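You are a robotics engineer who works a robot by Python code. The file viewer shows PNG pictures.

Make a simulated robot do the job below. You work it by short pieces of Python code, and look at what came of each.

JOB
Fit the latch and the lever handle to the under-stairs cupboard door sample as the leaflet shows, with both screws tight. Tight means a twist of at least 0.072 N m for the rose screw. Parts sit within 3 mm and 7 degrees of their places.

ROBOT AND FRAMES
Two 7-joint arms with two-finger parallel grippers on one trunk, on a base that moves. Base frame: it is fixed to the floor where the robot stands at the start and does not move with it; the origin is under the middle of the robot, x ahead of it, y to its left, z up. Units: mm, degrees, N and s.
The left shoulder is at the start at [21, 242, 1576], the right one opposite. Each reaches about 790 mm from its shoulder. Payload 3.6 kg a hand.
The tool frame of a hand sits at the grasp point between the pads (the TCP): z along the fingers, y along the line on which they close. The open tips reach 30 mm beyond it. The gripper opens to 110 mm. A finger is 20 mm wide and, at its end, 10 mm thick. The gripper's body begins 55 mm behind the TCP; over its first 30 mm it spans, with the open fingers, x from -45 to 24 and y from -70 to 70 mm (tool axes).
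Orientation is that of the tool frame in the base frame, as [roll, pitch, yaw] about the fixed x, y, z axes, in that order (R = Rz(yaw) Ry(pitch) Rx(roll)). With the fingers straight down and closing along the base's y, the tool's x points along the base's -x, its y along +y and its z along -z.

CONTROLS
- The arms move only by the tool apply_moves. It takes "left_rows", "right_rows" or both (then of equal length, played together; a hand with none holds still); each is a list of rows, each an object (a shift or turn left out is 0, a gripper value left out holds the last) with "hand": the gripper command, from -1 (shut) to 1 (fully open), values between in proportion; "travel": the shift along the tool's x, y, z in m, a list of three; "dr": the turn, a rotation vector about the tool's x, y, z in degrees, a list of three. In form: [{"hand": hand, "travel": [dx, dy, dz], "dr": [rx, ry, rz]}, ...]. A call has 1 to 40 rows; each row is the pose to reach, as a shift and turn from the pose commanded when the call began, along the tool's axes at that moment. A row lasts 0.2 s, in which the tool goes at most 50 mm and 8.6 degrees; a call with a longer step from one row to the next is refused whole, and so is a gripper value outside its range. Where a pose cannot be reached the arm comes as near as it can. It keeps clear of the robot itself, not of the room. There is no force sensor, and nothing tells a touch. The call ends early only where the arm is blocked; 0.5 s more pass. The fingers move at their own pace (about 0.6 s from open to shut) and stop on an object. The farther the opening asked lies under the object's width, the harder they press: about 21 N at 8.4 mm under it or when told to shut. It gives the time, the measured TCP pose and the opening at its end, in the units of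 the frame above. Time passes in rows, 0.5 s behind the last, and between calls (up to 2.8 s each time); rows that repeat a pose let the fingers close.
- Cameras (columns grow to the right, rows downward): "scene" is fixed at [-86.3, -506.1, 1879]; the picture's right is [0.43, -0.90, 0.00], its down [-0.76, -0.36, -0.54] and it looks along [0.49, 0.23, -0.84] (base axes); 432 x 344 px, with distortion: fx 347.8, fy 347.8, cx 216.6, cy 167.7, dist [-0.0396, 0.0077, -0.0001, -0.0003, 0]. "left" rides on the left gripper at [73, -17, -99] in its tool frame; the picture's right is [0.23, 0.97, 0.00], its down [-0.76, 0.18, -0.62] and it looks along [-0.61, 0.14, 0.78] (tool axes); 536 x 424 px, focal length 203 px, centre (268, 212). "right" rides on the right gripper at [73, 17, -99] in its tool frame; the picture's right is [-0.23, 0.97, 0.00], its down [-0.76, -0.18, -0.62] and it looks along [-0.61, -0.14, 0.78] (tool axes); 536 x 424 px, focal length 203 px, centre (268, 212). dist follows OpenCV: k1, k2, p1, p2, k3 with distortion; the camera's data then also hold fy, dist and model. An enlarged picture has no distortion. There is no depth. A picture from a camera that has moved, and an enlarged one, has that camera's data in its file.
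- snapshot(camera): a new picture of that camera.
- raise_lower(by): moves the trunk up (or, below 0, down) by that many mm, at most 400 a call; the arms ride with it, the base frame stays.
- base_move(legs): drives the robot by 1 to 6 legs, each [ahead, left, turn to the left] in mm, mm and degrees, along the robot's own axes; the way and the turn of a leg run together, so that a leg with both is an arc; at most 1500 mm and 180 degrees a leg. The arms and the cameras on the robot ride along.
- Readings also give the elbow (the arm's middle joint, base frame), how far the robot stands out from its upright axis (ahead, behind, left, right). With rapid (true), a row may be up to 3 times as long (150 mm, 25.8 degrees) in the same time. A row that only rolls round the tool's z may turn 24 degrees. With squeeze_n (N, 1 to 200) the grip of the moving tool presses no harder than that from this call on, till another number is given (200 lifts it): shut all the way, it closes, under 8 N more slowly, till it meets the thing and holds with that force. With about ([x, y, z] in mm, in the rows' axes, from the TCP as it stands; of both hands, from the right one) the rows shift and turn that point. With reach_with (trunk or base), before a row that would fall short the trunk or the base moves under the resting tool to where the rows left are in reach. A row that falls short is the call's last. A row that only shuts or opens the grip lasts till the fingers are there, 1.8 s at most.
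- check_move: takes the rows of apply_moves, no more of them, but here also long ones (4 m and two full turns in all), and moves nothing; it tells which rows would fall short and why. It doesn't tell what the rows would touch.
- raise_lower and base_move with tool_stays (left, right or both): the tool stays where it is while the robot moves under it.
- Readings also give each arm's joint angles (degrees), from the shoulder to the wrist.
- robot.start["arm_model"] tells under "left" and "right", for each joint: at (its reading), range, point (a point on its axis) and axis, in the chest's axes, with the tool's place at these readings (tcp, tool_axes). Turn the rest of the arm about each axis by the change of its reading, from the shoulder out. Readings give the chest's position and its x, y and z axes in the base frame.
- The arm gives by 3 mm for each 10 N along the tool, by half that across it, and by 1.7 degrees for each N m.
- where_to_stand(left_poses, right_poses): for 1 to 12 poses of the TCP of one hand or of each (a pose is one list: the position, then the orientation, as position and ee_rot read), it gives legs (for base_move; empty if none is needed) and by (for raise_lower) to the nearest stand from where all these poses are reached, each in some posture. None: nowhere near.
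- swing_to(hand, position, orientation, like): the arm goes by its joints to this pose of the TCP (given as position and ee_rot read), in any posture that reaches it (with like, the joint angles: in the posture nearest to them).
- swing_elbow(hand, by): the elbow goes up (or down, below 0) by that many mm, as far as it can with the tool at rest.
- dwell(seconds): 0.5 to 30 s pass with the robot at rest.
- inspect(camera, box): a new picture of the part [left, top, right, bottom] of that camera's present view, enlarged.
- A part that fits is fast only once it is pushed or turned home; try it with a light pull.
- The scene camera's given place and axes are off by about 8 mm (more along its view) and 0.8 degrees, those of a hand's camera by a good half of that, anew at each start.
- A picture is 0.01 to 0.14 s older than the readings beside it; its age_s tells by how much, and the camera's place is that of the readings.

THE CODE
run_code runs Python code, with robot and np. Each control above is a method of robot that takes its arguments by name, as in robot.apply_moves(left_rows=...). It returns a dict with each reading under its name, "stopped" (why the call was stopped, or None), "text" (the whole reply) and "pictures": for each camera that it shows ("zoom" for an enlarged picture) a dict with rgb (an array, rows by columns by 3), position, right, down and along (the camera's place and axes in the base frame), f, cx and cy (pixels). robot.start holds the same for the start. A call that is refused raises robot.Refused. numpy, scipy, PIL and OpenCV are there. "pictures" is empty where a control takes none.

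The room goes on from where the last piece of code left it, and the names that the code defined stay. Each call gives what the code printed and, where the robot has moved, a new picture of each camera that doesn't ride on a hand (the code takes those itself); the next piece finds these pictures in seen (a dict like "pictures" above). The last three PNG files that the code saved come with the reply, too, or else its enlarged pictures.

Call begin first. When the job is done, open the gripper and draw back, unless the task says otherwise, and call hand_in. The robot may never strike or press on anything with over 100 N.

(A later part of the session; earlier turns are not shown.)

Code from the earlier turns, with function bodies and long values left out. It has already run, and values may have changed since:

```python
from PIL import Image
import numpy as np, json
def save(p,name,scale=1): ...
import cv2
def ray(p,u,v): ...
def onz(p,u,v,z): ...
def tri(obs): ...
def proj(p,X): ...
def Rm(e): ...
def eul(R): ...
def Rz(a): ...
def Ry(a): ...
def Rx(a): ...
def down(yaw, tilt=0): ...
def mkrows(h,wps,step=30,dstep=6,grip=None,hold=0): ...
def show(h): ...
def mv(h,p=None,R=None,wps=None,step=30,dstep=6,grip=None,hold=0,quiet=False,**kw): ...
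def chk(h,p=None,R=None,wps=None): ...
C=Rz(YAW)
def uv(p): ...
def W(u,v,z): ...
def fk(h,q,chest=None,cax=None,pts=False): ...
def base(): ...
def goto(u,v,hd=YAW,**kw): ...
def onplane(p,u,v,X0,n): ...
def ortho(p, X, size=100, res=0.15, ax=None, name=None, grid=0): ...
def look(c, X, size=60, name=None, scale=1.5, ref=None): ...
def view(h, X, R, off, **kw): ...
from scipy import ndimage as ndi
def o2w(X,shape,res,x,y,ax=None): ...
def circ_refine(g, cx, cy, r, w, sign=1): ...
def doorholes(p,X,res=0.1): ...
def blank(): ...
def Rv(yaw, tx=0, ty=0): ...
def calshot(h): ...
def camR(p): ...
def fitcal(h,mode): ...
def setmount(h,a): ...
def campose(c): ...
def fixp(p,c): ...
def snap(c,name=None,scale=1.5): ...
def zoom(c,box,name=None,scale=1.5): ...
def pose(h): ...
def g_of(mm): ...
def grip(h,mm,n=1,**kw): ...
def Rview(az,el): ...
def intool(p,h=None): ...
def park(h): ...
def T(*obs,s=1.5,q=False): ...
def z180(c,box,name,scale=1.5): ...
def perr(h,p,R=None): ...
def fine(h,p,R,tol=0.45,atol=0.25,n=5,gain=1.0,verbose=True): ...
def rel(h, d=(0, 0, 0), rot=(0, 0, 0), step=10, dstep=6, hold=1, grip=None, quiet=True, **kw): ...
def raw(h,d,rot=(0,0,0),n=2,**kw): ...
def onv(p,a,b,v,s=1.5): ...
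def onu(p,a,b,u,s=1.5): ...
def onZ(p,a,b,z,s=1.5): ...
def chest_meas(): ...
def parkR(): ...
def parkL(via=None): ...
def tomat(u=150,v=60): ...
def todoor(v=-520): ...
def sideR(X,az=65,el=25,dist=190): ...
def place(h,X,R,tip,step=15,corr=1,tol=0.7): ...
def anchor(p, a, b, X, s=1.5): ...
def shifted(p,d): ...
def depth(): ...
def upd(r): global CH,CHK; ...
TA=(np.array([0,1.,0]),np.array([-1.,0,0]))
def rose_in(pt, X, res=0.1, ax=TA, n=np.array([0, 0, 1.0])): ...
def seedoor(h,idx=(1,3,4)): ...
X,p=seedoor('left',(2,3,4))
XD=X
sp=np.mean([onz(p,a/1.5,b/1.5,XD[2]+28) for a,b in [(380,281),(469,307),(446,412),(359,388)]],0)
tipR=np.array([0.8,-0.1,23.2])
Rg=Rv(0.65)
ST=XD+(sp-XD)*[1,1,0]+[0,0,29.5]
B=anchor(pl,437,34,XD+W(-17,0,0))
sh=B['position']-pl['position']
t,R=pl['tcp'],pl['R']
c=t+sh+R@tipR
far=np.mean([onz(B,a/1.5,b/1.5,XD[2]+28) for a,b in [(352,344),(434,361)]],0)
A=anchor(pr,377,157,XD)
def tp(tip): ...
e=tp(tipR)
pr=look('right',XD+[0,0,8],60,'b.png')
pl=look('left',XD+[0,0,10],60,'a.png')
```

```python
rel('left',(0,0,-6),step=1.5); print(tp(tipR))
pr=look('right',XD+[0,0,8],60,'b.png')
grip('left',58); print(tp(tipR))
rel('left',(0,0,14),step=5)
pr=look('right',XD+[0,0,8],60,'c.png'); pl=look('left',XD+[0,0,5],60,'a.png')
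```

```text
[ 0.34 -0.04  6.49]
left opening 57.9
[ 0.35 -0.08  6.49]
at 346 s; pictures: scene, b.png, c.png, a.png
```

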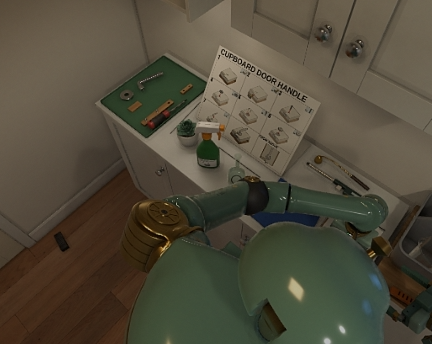

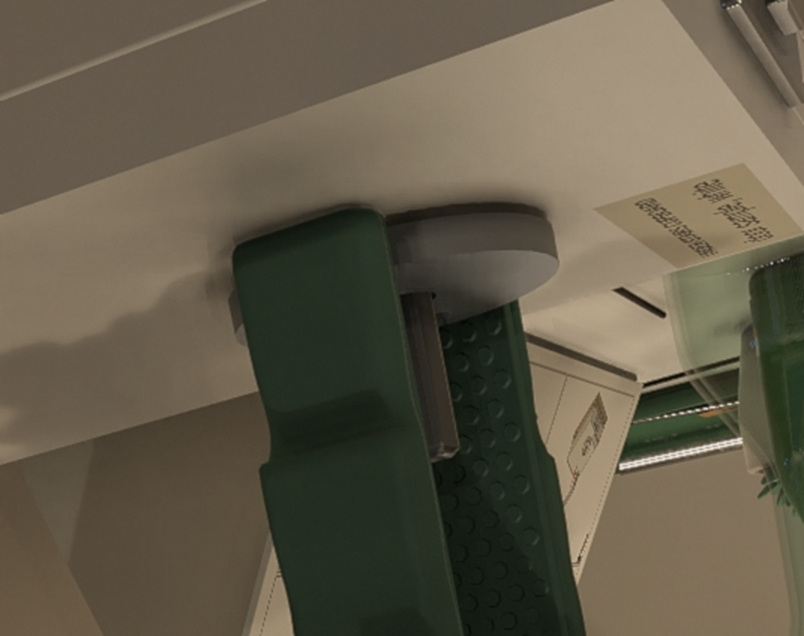

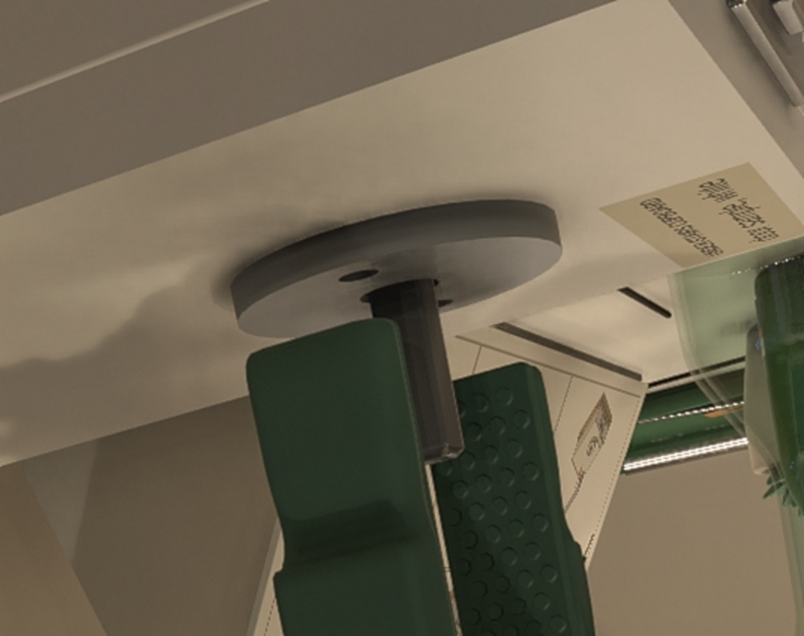

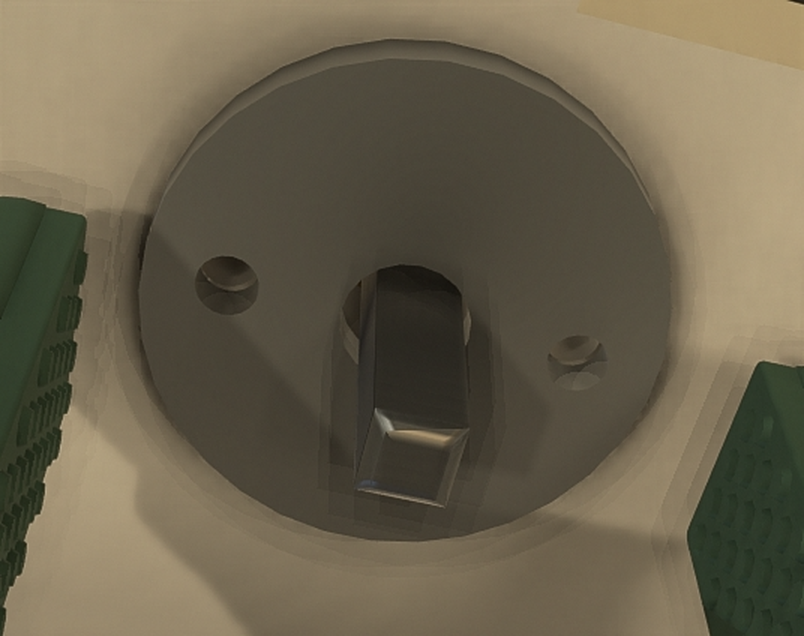

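```python
tipF=np.array([0,0,30.])
grip('left',22); print(tp(tipF))
e=tp(tipF); rel('left',(-e[0],-e[1],6-e[2]),step=3); print(tp(tipF))
for i in range(3): raw('left',(0,0,-2)); print(tp(tipF))
raw('left',(0,0,8)); rel('left',(0,0,45),step=12)
view('left',XD+[0,0,5],Rv(0),[70,-17,75],hold=1)
p=look('left',XD+[0,0,5],60)
ortho(p,XD+[0,0,5],56,0.07,name='a.png',grid=0)
print(rose_in(p,XD+[0,0,5],ax=(C[:,1],C[:,0])))
pr=look('right',XD+[0,0,8],60,'c.png')
```

```text
left opening 22.1
[ 0.49 -0.1  13.21]
[ 0.65 -0.77  6.03]
[ 0.27 -0.1   4.36]
[0.89 0.06 3.86]
[ 1.27 -0.09  3.96]
left t=352 [449.2, -680.9, 949.4] [-179.7, -0.1, 162.6] open 22.0 J [63.0, -4.4, -64.3, 52.9, 85.4, -110.8, 84.2] elb [310.7, -427.7, 1151.3]
(array([ 378.08, -679.09,  875.3 ]), array([ 378.1 , -679.1 ,  873.53]), np.float64(33.653981884232564), np.float64(-0.4695458241130537), [(np.float64(2.95), np.float64(0.025)), (np.float64(2.52), np.float64(0.071))])
at 352 s; pictures: scene, a.png, c.png
```

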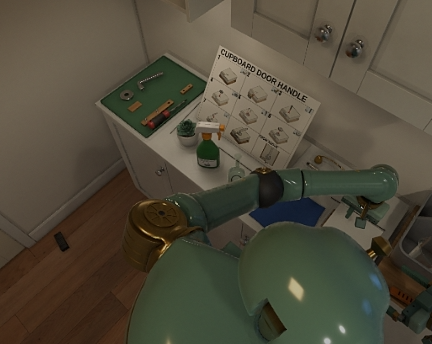

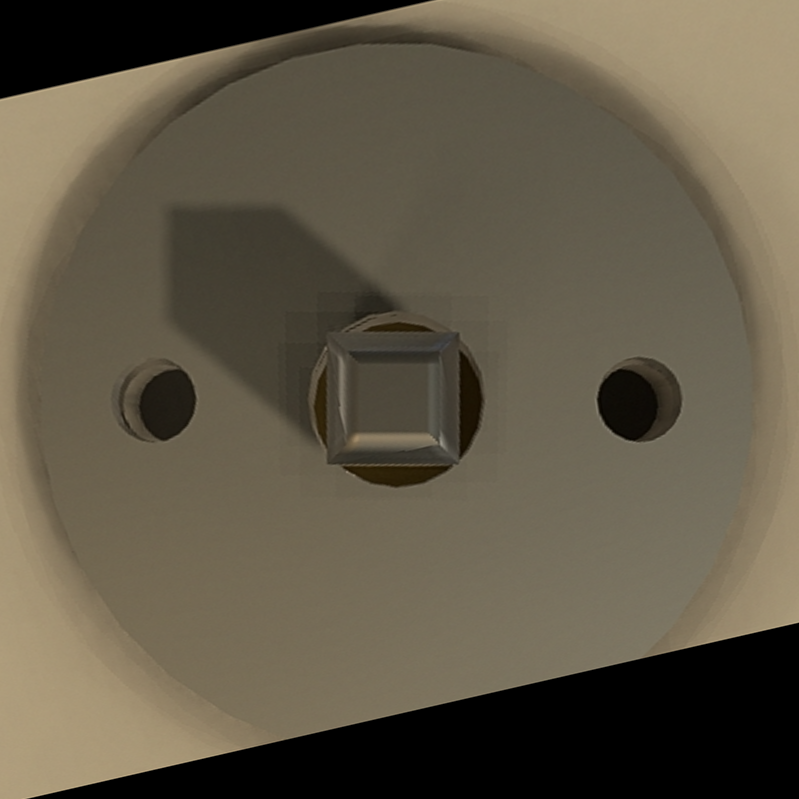

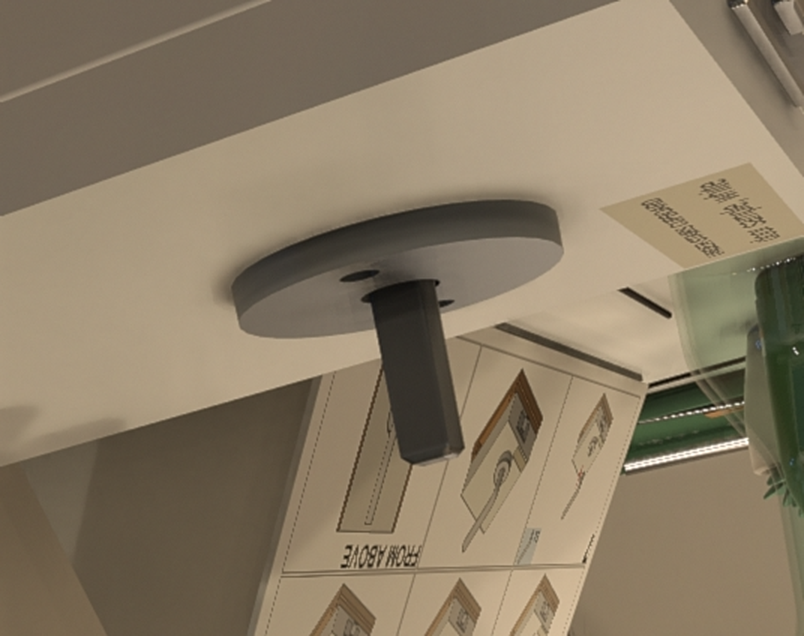

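```python
parkL(); parkR(); tomat(u=150)
S2=W(582,307,820); S1=W(520,307,820)
mv('left',W(520,350,1000),Rv(0),grip=1,quiet=True)
view('left',S2,Rv(0),[55,-10,70],hold=1)
pa1=look('left',S2,30,'a.png'); pb1=look('left',S1,30)
view('left',W(550,307,820),Rv(-90,0,-45),[-10,0,85],hold=1)
pa2=look('left',S2,30,'b.png'); pb2=look('left',S1,30,'c.png')
```

```text
base [100.74  74.09 -16.9 ] stands out [367.0, 300.0, 598.0, 608.0]
base [149.    63.65 -17.  ] stands out [368.0, 295.0, 598.0, 608.0]
left t=369 [702.3, 116.3, 891.9] [-179.9, 0.3, 163.0] open 109.9 J [46.3, 34.7, -54.3, 80.6, 86.0, -105.6, 67.9] elb [507.2, 325.5, 1112.4]
left t=373 [634.3, 200.4, 870.6] [179.5, 45.1, 72.8] open 109.9 J [19.1, 49.4, -30.0, 76.8, 125.1, -85.9, -70.7] elb [415.8, 425.4, 1098.5]
at 373 s; pictures: scene, a.png, b.png, c.png
```

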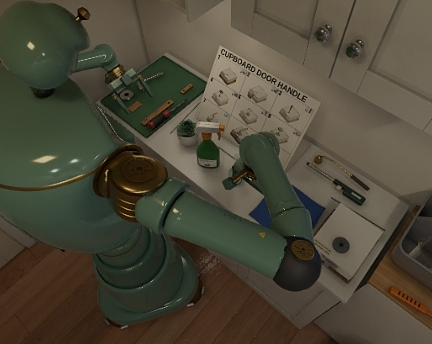

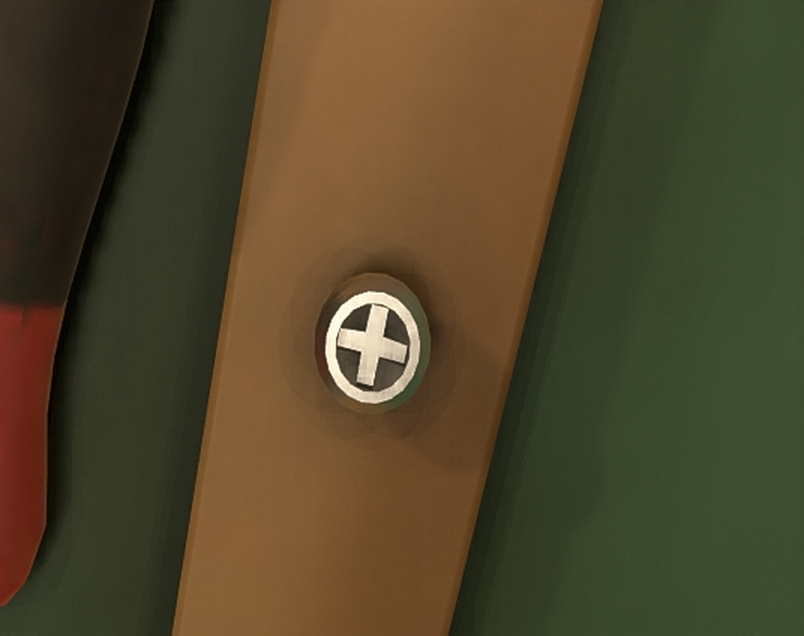

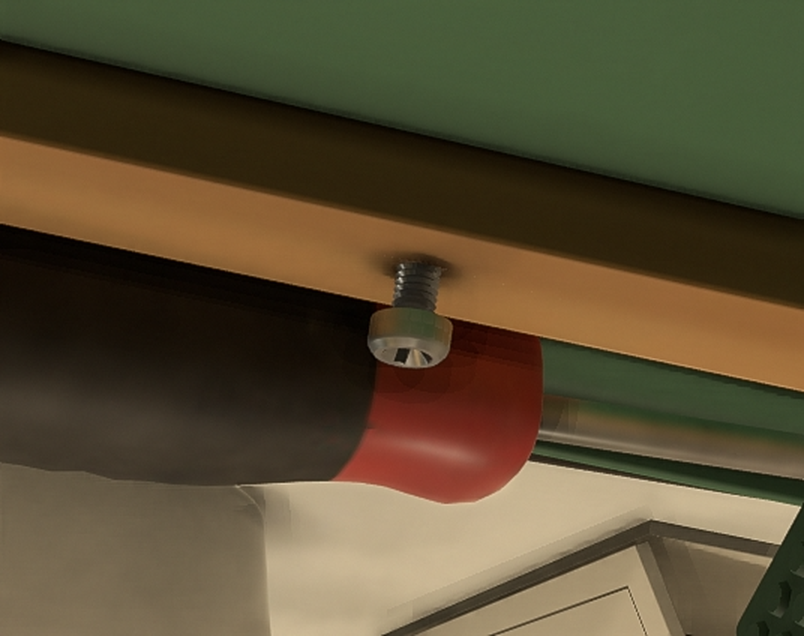

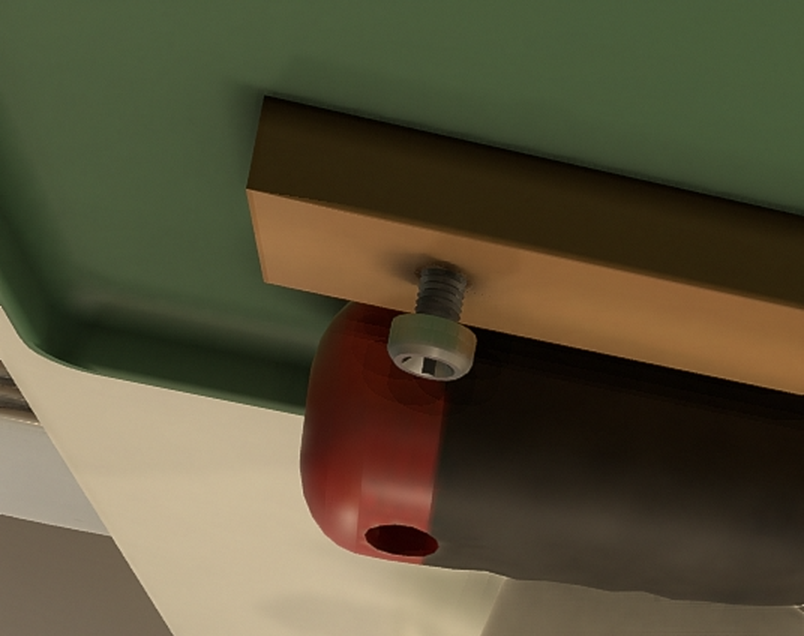

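```python
s2=T((pa1,372,347),(pa2,408,355))
ortho(pa2,s2+[0,0,-6],(20,24),0.03,ax=(-C[:,0],np.array([0,0,-1.])),name='a.png',grid=2)
ortho(pa1,s2,(16,16),0.025,name='b.png',grid=2)
save(pb1,'c.png',1.5)
```

```text
[584.07 305.14 823.61] [0.08, 0.08]
at 373 s; pictures: a.png, b.png, c.png
```

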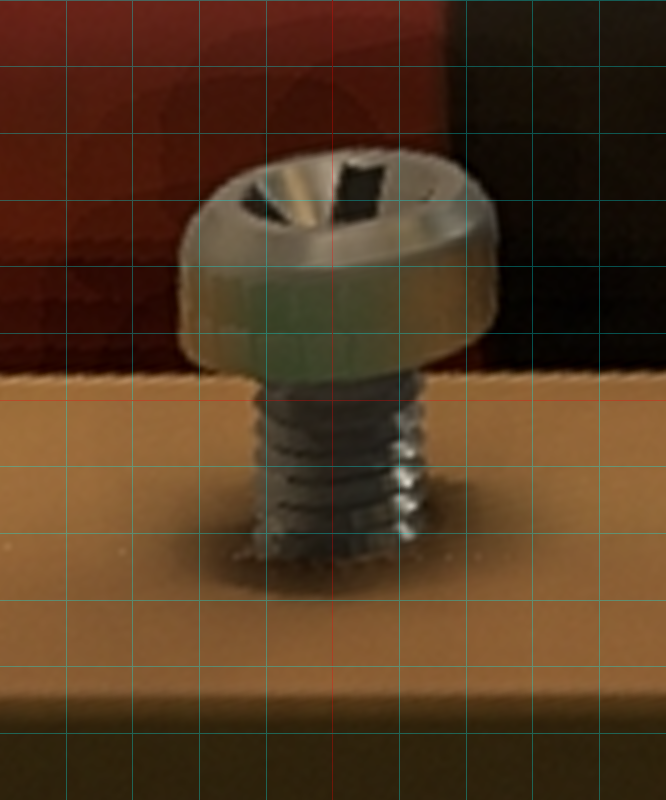

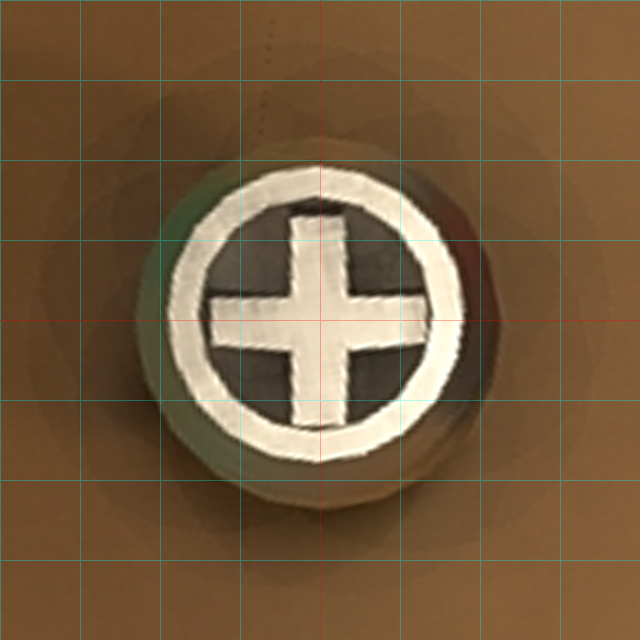

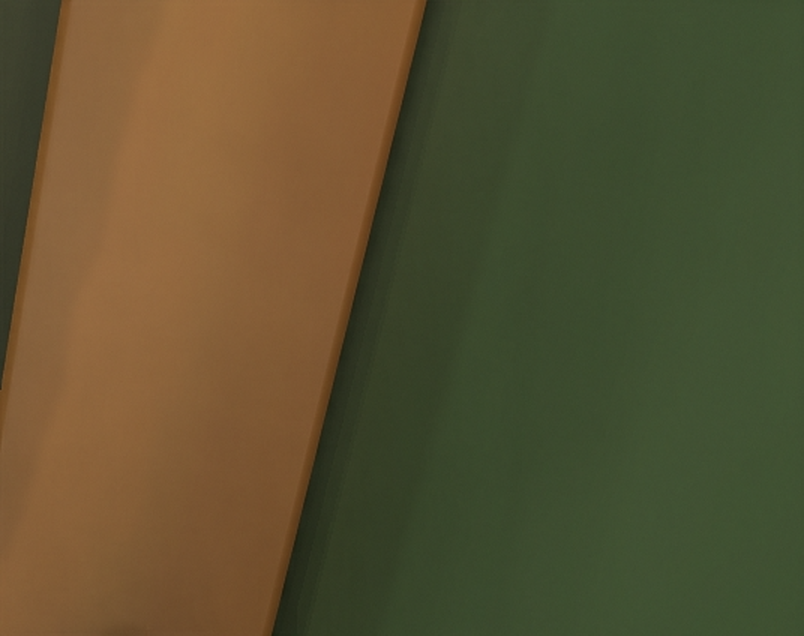

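```python
s1=onz(pb2,429/1.5,366/1.5,s2[2]); print('s1',uv(s1),onv(pb2,429,366,uv(s2)[1]))
Rs=Rv(-90); tipH=np.array([0,0,23.5])
mv('left',W(570,330,920),Rs,grip=g_of(24),quiet=True)
place('left',s2+[0,0,20],Rs,tipH,corr=0)
place('left',s2,Rs,tipH,step=5,corr=1)
t,R=pose('left'); p=look('left',t+R@tipH,30,'a.png'); print(R.T@(s2-t))
ortho(intool(p),tipH,16,0.025,ax=TA,name='b.png',grid=2);
```

```text
s1 [523.65 304.04 823.61] [523.69 305.14 823.99]
tip err [1.42 0.76 2.86] rot err [-0.09  0.31 -0.5 ]
tip err [-0.02  1.1  -0.96] rot err [ 0.1   0.18 -0.01]
[-1.1   0.01 22.54]
at 378 s; pictures: scene, a.png, b.png
```

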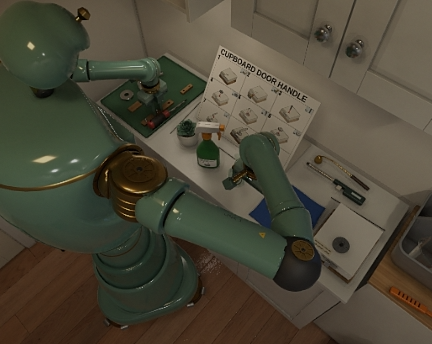

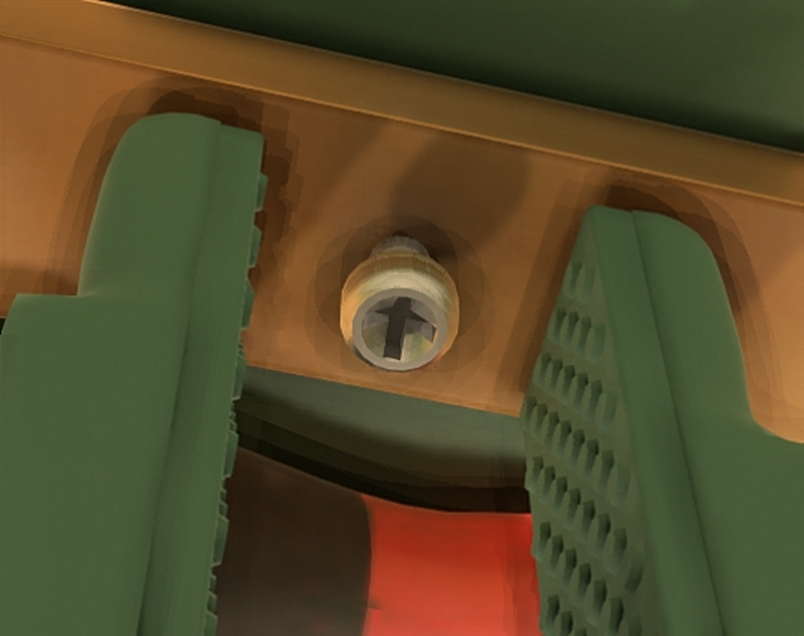

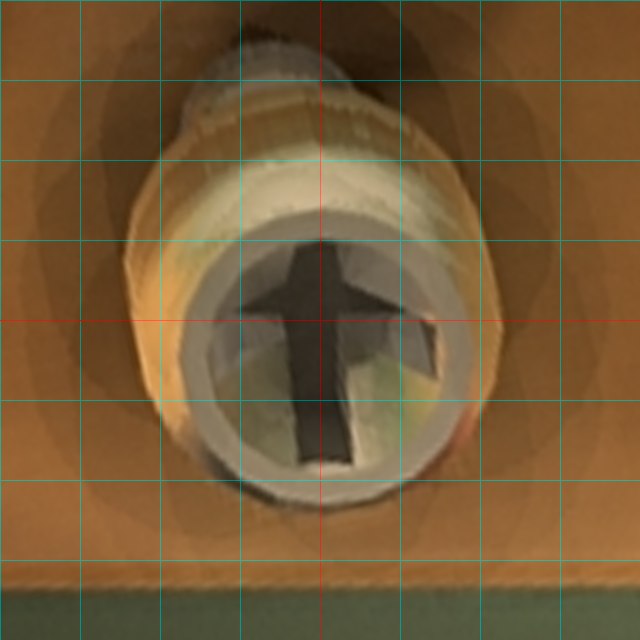

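```python
grip('left',14); grip('left',0)
t,R=pose('left'); p0=look('left',t+R@tipH,30)
rel('left',(0,0,14),step=2); rel('left',(0,0,50),step=15); show('left')
t,R=pose('left'); p=look('left',t+R@tipH,30,'a.png')
Image.fromarray(np.hstack([ortho(intool(q),tipH+[4,0,0],(16,24),0.035,ax=TA,grid=2) for q in (p0,p)])).save('b.png')
```

```text
left opening 13.7
left opening 7.8
left t=382 [645.4, 122.4, 910.8] [179.8, -0.4, 73.1] open 7.8 J [41.7, 41.6, -55.0, 98.4, 89.2, -110.6, -9.5] elb [486.5, 364.6, 1114.3]
at 382 s; pictures: scene, a.png, b.png
```

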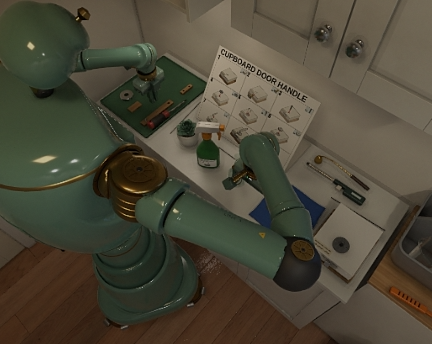

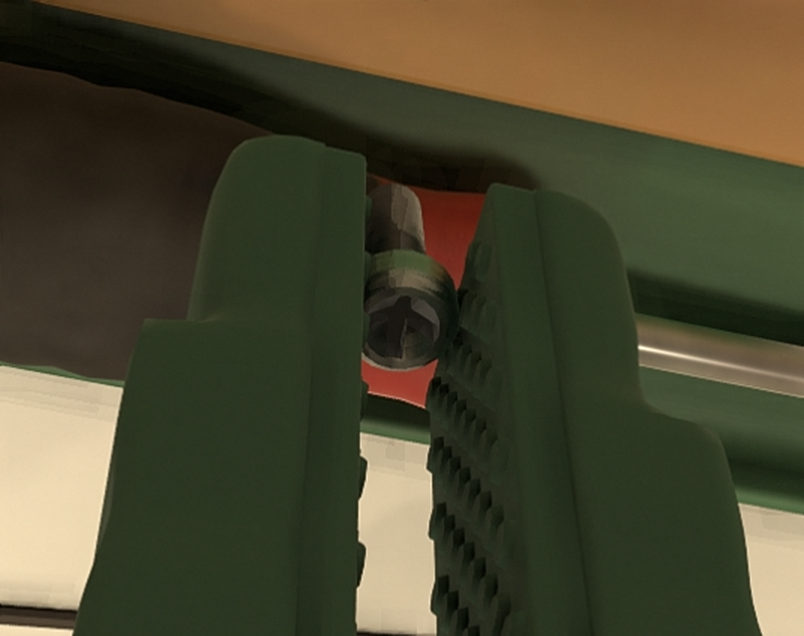

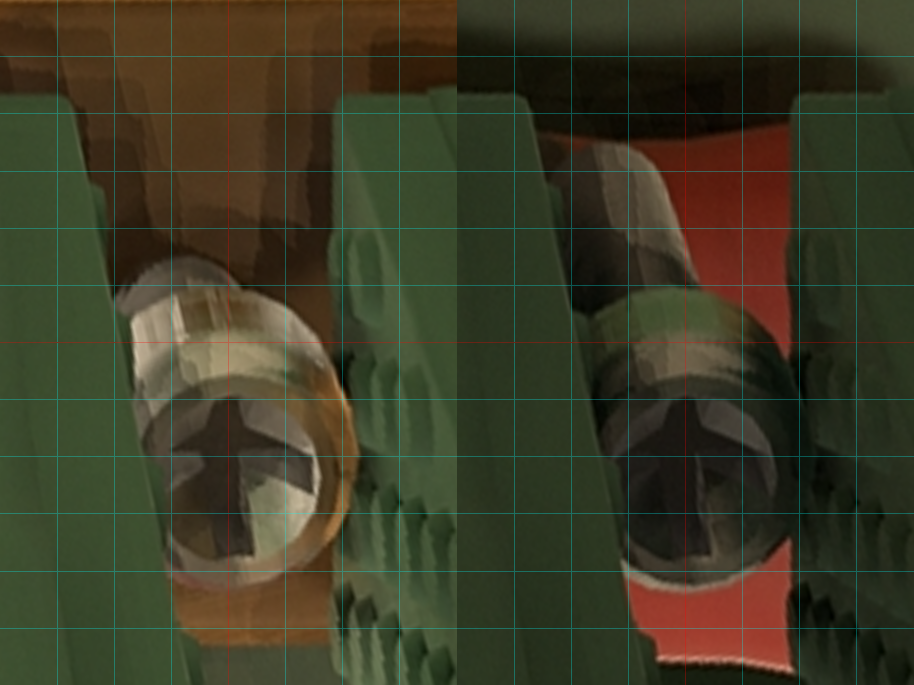

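```python
parkL(); todoor()
def seerose(h,X=None):
    X=XD+[0,0,5] if X is None else X
    p=look(h,X,64); res=0.1; im=ortho(p,X,80,res); g=ndi.gaussian_filter(im.astype(float).mean(2),1)
    yy,xx=np.mgrid[-220:221,-220:221]*res
    Tm=np.ones(xx.shape,np.float32); M=np.zeros(xx.shape,np.float32)
    for b in(-17,17): Tm[np.hypot(xx+b,yy)<2.9]=0; M[np.hypot(xx+b,yy)<4.4]=1
    m=cv2.matchTemplate(np.log(g+10).astype(np.float32),Tm,cv2.TM_CCOEFF_NORMED,mask=M); m=np.nan_to_num(m,nan=-1,posinf=-1,neginf=-1); m[m>1.001]=-1
    m[:80]=-1;m[-80:]=-1;m[:,:80]=-1;m[:,-80:]=-1
    _,sc,_,loc=cv2.minMaxLoc(m); cx,cy=loc[0]+220,loc[1]+220; Q=[]
    for b in(17,-17):
        x,y,rr,e=circ_refine(g,cx-b/res,cy,29.5,6,sign=0); Q.append(o2w(X,im.shape,res,x,y)); print('hole',uv(Q[-1]),round(rr*res,2),round(e*res,3))
    return Q,p
mv('left',W(470,-470,1010),Rv(-45),quiet=True)
view('left',XD,Rv(-90),[66,-15,85],hold=1)
Q,p=seerose('left'); ortho(p,XD+[0,0,5],56,0.07,name='a.png',grid=5)
sideR(XD+[0,0,12],az=55,el=25,dist=190); snap('right','b.png');
```

```text
base [101.55  59.8  -17.4 ] stands out [368.0, 297.0, 612.0, 608.0]
base [ 108.55 -523.33  -16.6 ] stands out [368.0, 297.0, 612.0, 608.0]
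left t=396 [373.4, -744.3, 955.5] [180.0, -0.1, 73.1] open 7.8 J [60.2, -12.1, -64.9, 55.7, 83.6, -115.9, 6.8] elb [278.5, -471.2, 1144.2]
hole [ 560.25 -520.84  875.3 ] 2.75 0.05
hole [ 560.31 -554.71  875.3 ] 2.94 0.02
right t=401 [242.4, -785.4, 960.1] [179.9, 65.2, -142.3] open 110.2 J [15.8, 64.6, -57.9, 122.9, 28.4, -8.4, 19.5] elb [-110.1, -1046.4, 1149.1]
[ 460.72 -680.27  961.96]
at 401 s; pictures: scene, a.png, b.png
```

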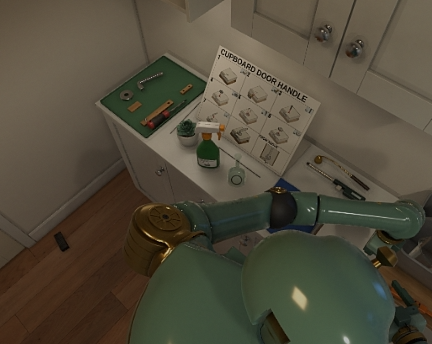

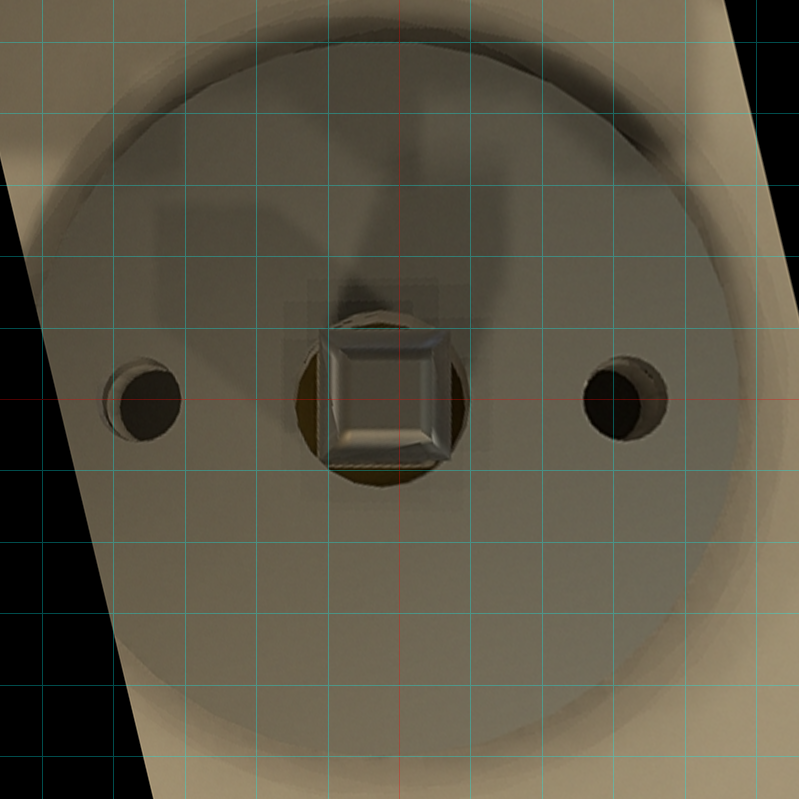

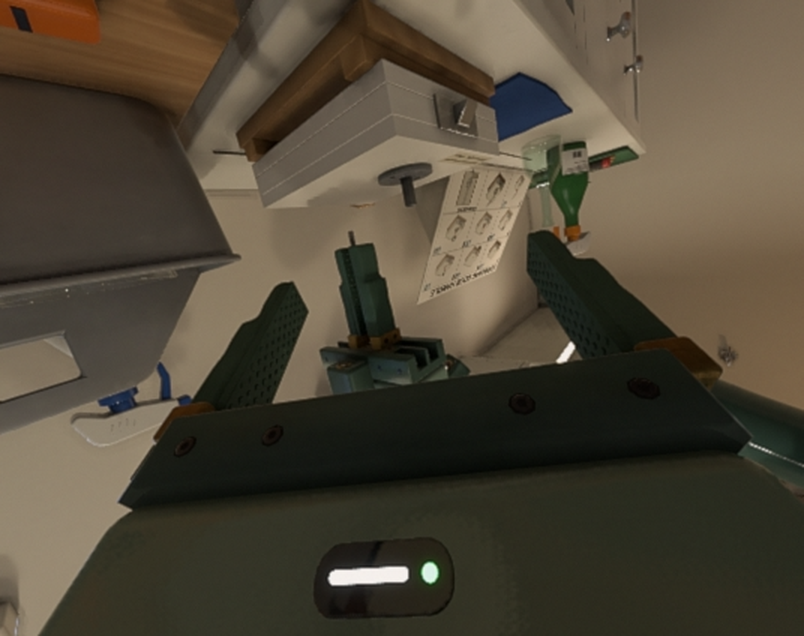

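```python
XD=W(560.3,-537.7,870.3); HL=XD+W(0,17,5); HR=XD+W(0,-17,5)
tipW=np.array([-1,0.2,43.2])
place('left',HL+[0,0,36],Rs,tipW,corr=0)
place('left',HL+[0,0,12],Rs,tipW,step=8,corr=0)
place('left',HL+[0,0,3],Rs,tipW,step=4)
pr=look('right',HL+[0,0,8],30,'b.png'); pl=look('left',HL+[0,0,5],30,'a.png')
```

```text
tip err [ 0.65 -0.6  -1.32] rot err [-0.18  0.23 -0.25]
tip err [-0.18  1.03 -0.64] rot err [ 0.21 -0.08  0.12]
tip err [-0.04  0.16  0.42] rot err [ 0.24 -0.04  0.17]
at 404 s; pictures: scene, b.png, a.png
```

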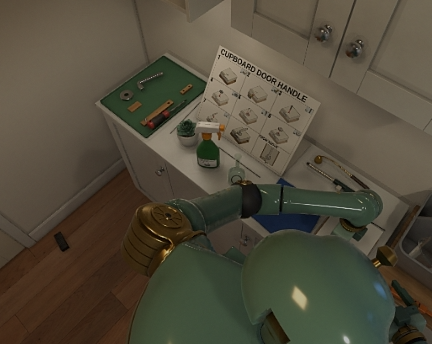

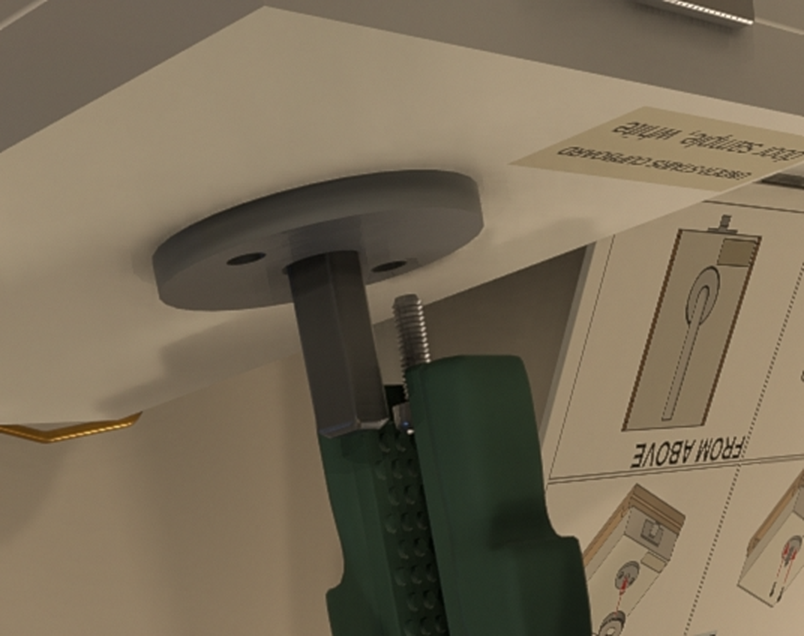

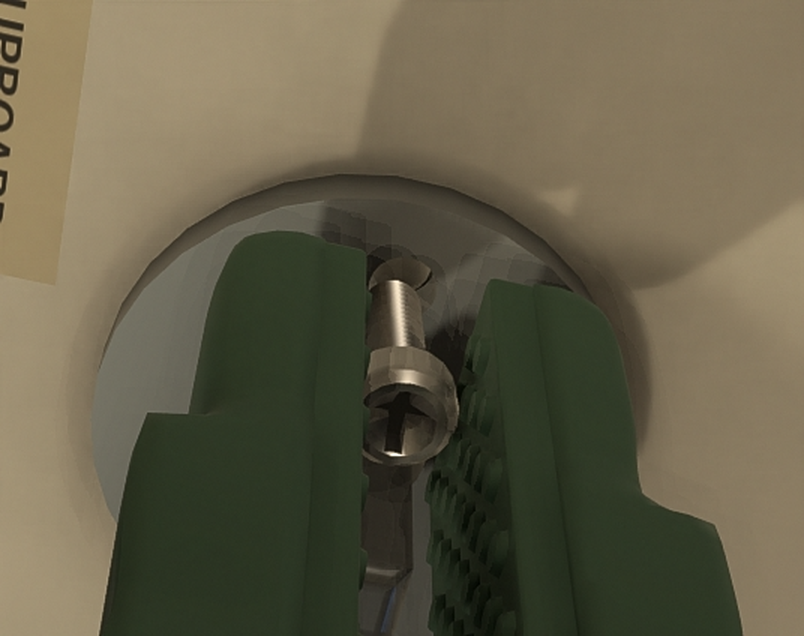

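```python
A=anchor(pr,389,266,HL); B=anchor(pl,400,286,HL)
print(uv(A['position']-pr['position']),uv(B['position']-pl['position']))
X=T((A,406,300),(B,395,302)); print(uv(X-HL))
Image.fromarray(np.hstack([ortho(B,HL,(16,16),0.03,grid=2),ortho(A,HL+[0,0,6],(16,16),0.03,ax=(W(-np.sin(np.radians(55)),np.cos(np.radians(55)),0)*-1,np.array([0,0,-1.])),grid=2)])).save('a.png')
```

```text
[-0.41  0.35  0.22] [-0.06 -0.21  0.1 ]
[ 559.37 -519.44  880.74] [0.22, 0.22]
[-0.93  1.26  5.44]
at 404 s; pictures: a.png
```

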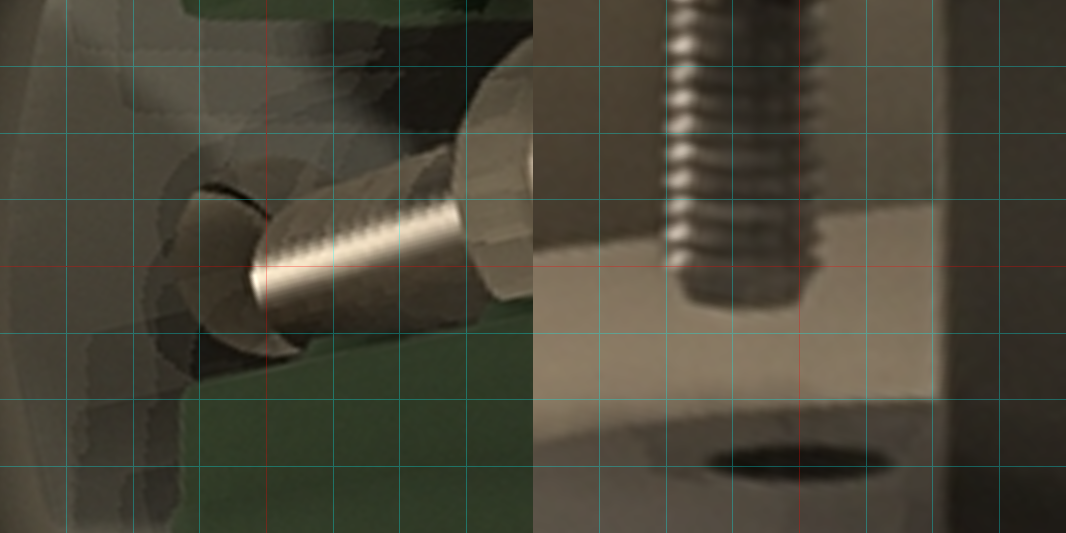

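```python
t0_,_=pose('left')
raw('left',(0.9,-1.2,-3.5)); print(uv(pose('left')[0]-t0_))
def pair(Xh,az=55,name='a.png',hz=6,size=16):
    pr=look('right',Xh+[0,0,8],30); pl=look('left',Xh+[0,0,5],30)
    ex=W(np.sin(np.radians(az)),-np.cos(np.radians(az)),0)
    Image.fromarray(np.hstack([ortho(pl,Xh,(size,size),size/533,grid=2),ortho(pr,Xh+[0,0,hz],(size,size),size/533,ax=(ex,np.array([0,0,-1.])),grid=2)])).save(name)
    return pl,pr
pl,pr=pair(HL)
```

```text
[ 1.97 -1.68 -3.  ]
at 405 s; pictures: scene, a.png
```

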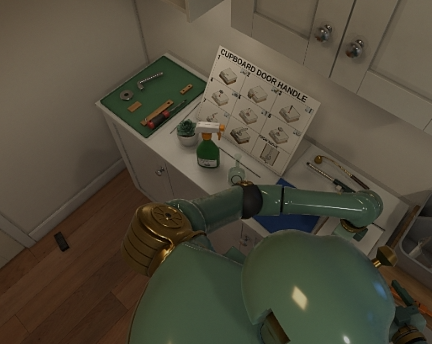

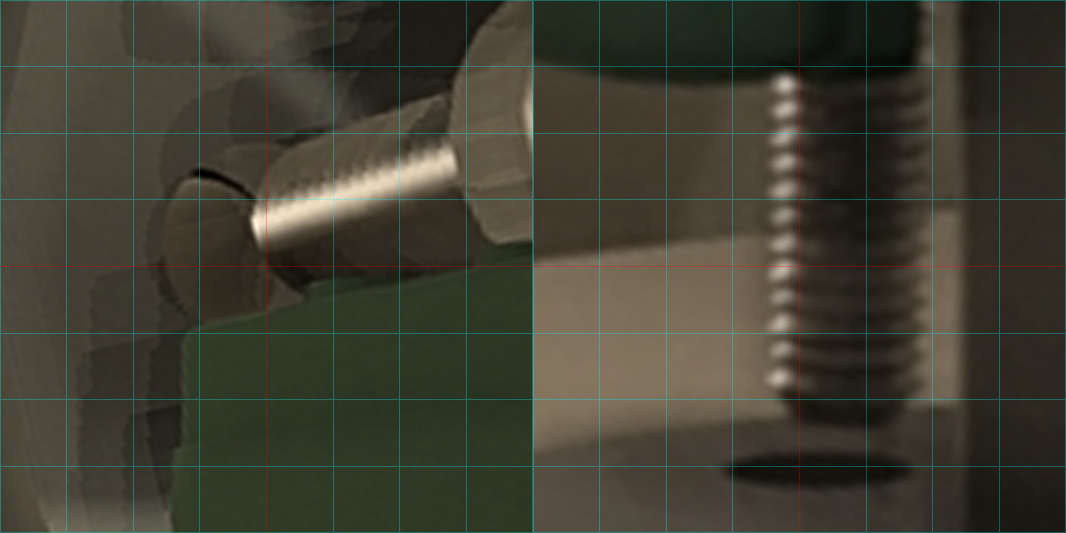

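```python
tipW=np.array([-0.2,-0.4,41.7])
raw('left',(-0.4,0.45,-1)); print(uv(pose('left')[0]-t0_))
pl,pr=pair(HL,name='a.png')
raw('left',(0,0,-2)); print(uv(pose('left')[0]-t0_))
raw('left',(0,0,-2)); print(uv(pose('left')[0]-t0_))
pl,pr=pair(HL,name='b.png')
```

```text
[ 0.99 -1.29 -4.71]
[ 0.19 -1.22 -6.87]
[ 1.06 -1.06 -9.16]
at 407 s; pictures: scene, a.png, b.png
```

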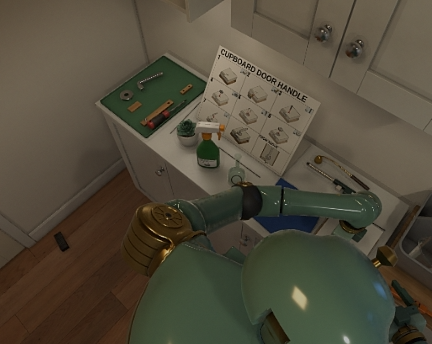

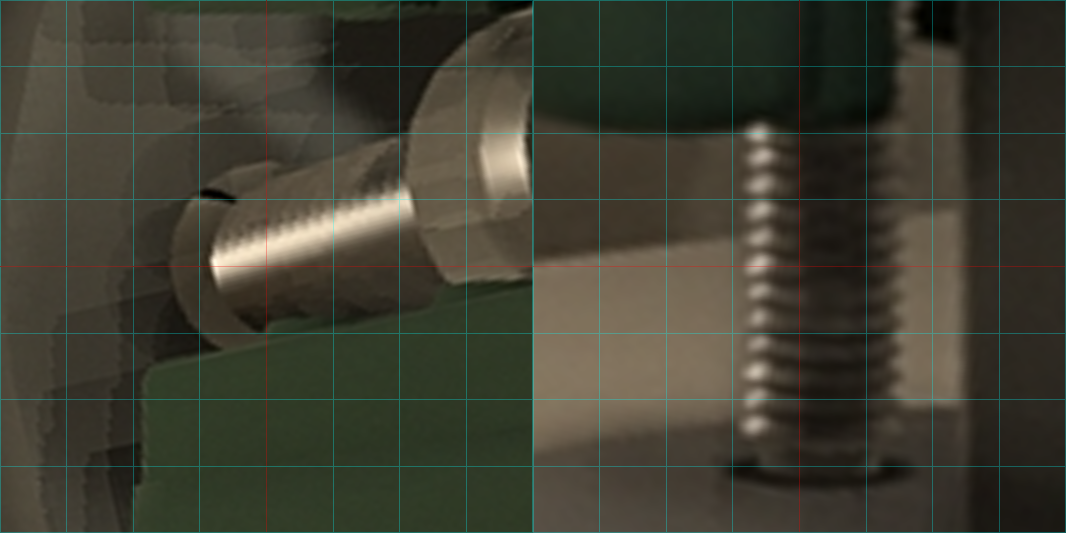

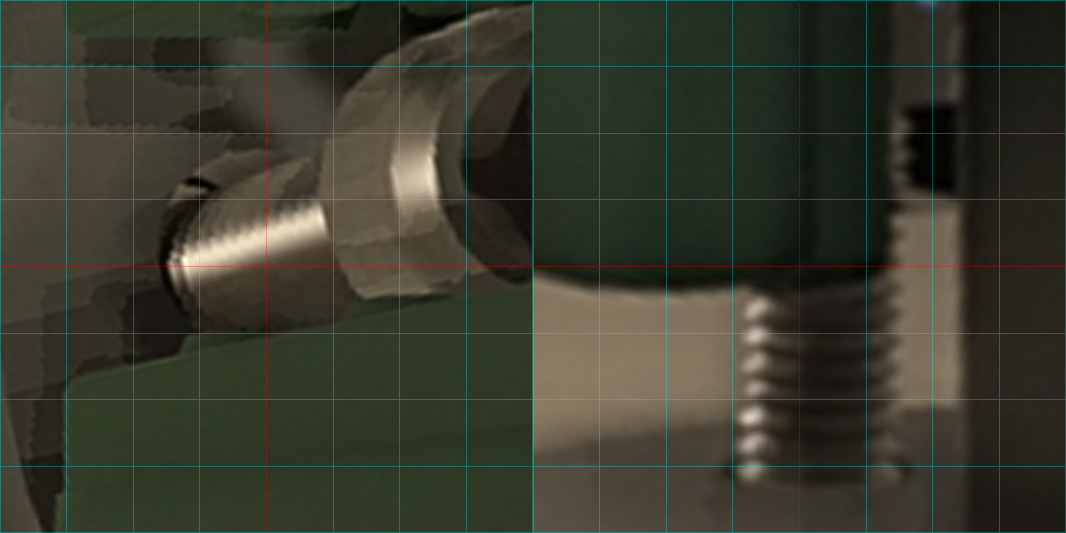

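```python
raw('left',(0,0,-2)); print(uv(pose('left')[0]-t0_))
pl,pr=pair(HL,name='a.png')
raw('left',(0,0,-2)); print(uv(pose('left')[0]-t0_))
pl,pr=pair(HL,name='b.png')
```

```text
[  0.2   -0.31 -11.23]
[ -0.03  -0.77 -11.95]
at 408 s; pictures: scene, a.png, b.png
```

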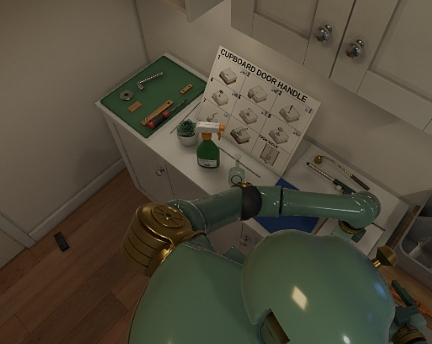

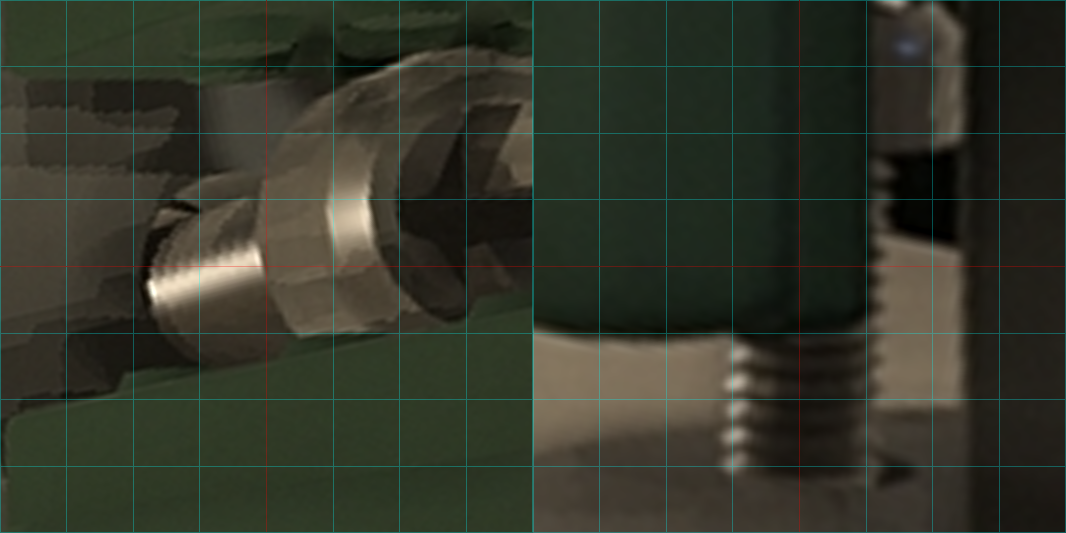

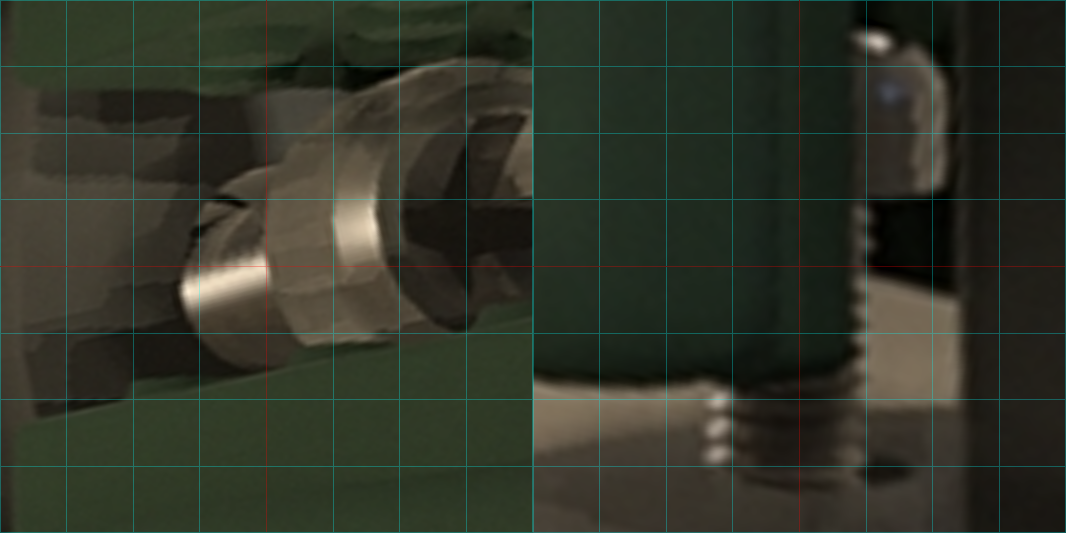

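```python
raw('left',(0.6,-0.4,0)); print(uv(pose('left')[0]-t0_))
grip('left',18); rel('left',(0,0,32),step=6)
pl,pr=pair(HL,name='b.png'); save(pr,'a.png',1.5)
```

```text
[  0.55  -1.16 -12.14]
left opening 18.2
at 411 s; pictures: scene, b.png, a.png
```

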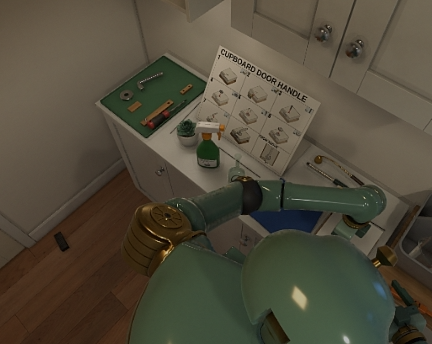

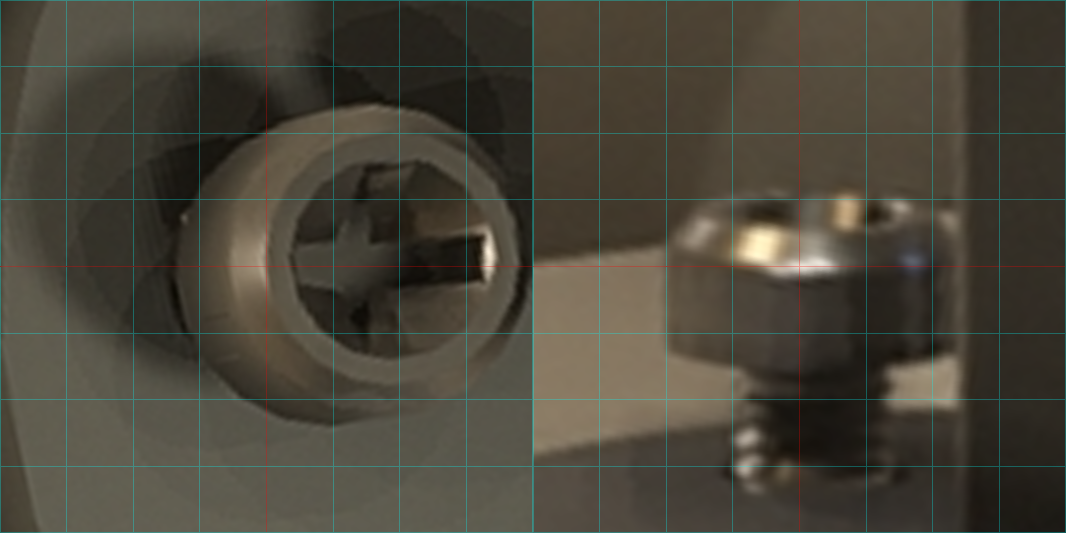

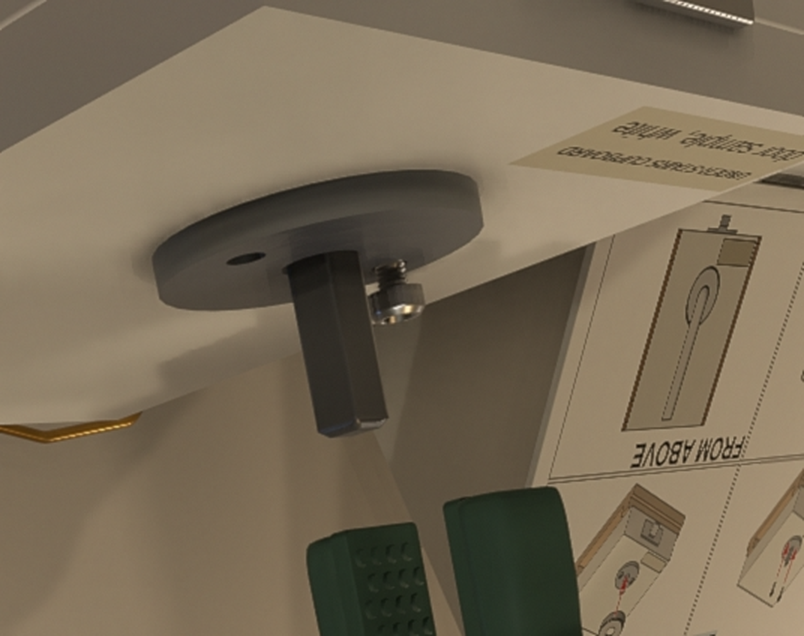

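```python
parkL(); parkR(); tomat(u=150)
S1=W(523.7,304.6,823.7)
mv('left',W(520,350,1000),Rv(-45),grip=g_of(24),quiet=True)
view('left',S1,Rv(-90),[62,-15,70],hold=1)
pa1=look('left',S1,30,'a.png')
place('left',S1+[0,0,25],Rs,tipH,corr=0)
pa2=look('left',S1,30,'b.png')
```

```text
base [101.51  60.63 -18.  ] stands out [377.0, 297.0, 600.0, 607.0]
base [151.55  59.09 -16.9 ] stands out [378.0, 293.0, 600.0, 607.0]
left t=429 [587.7, 72.7, 894.0] [179.7, -0.2, 73.0] open 24.2 J [42.2, 37.7, -64.4, 105.0, 85.3, -109.9, 3.2] elb [489.2, 344.8, 1101.3]
tip err [-0.75  1.25 -2.02] rot err [-0.15  0.09  0.07]
at 430 s; pictures: scene, a.png, b.png
```

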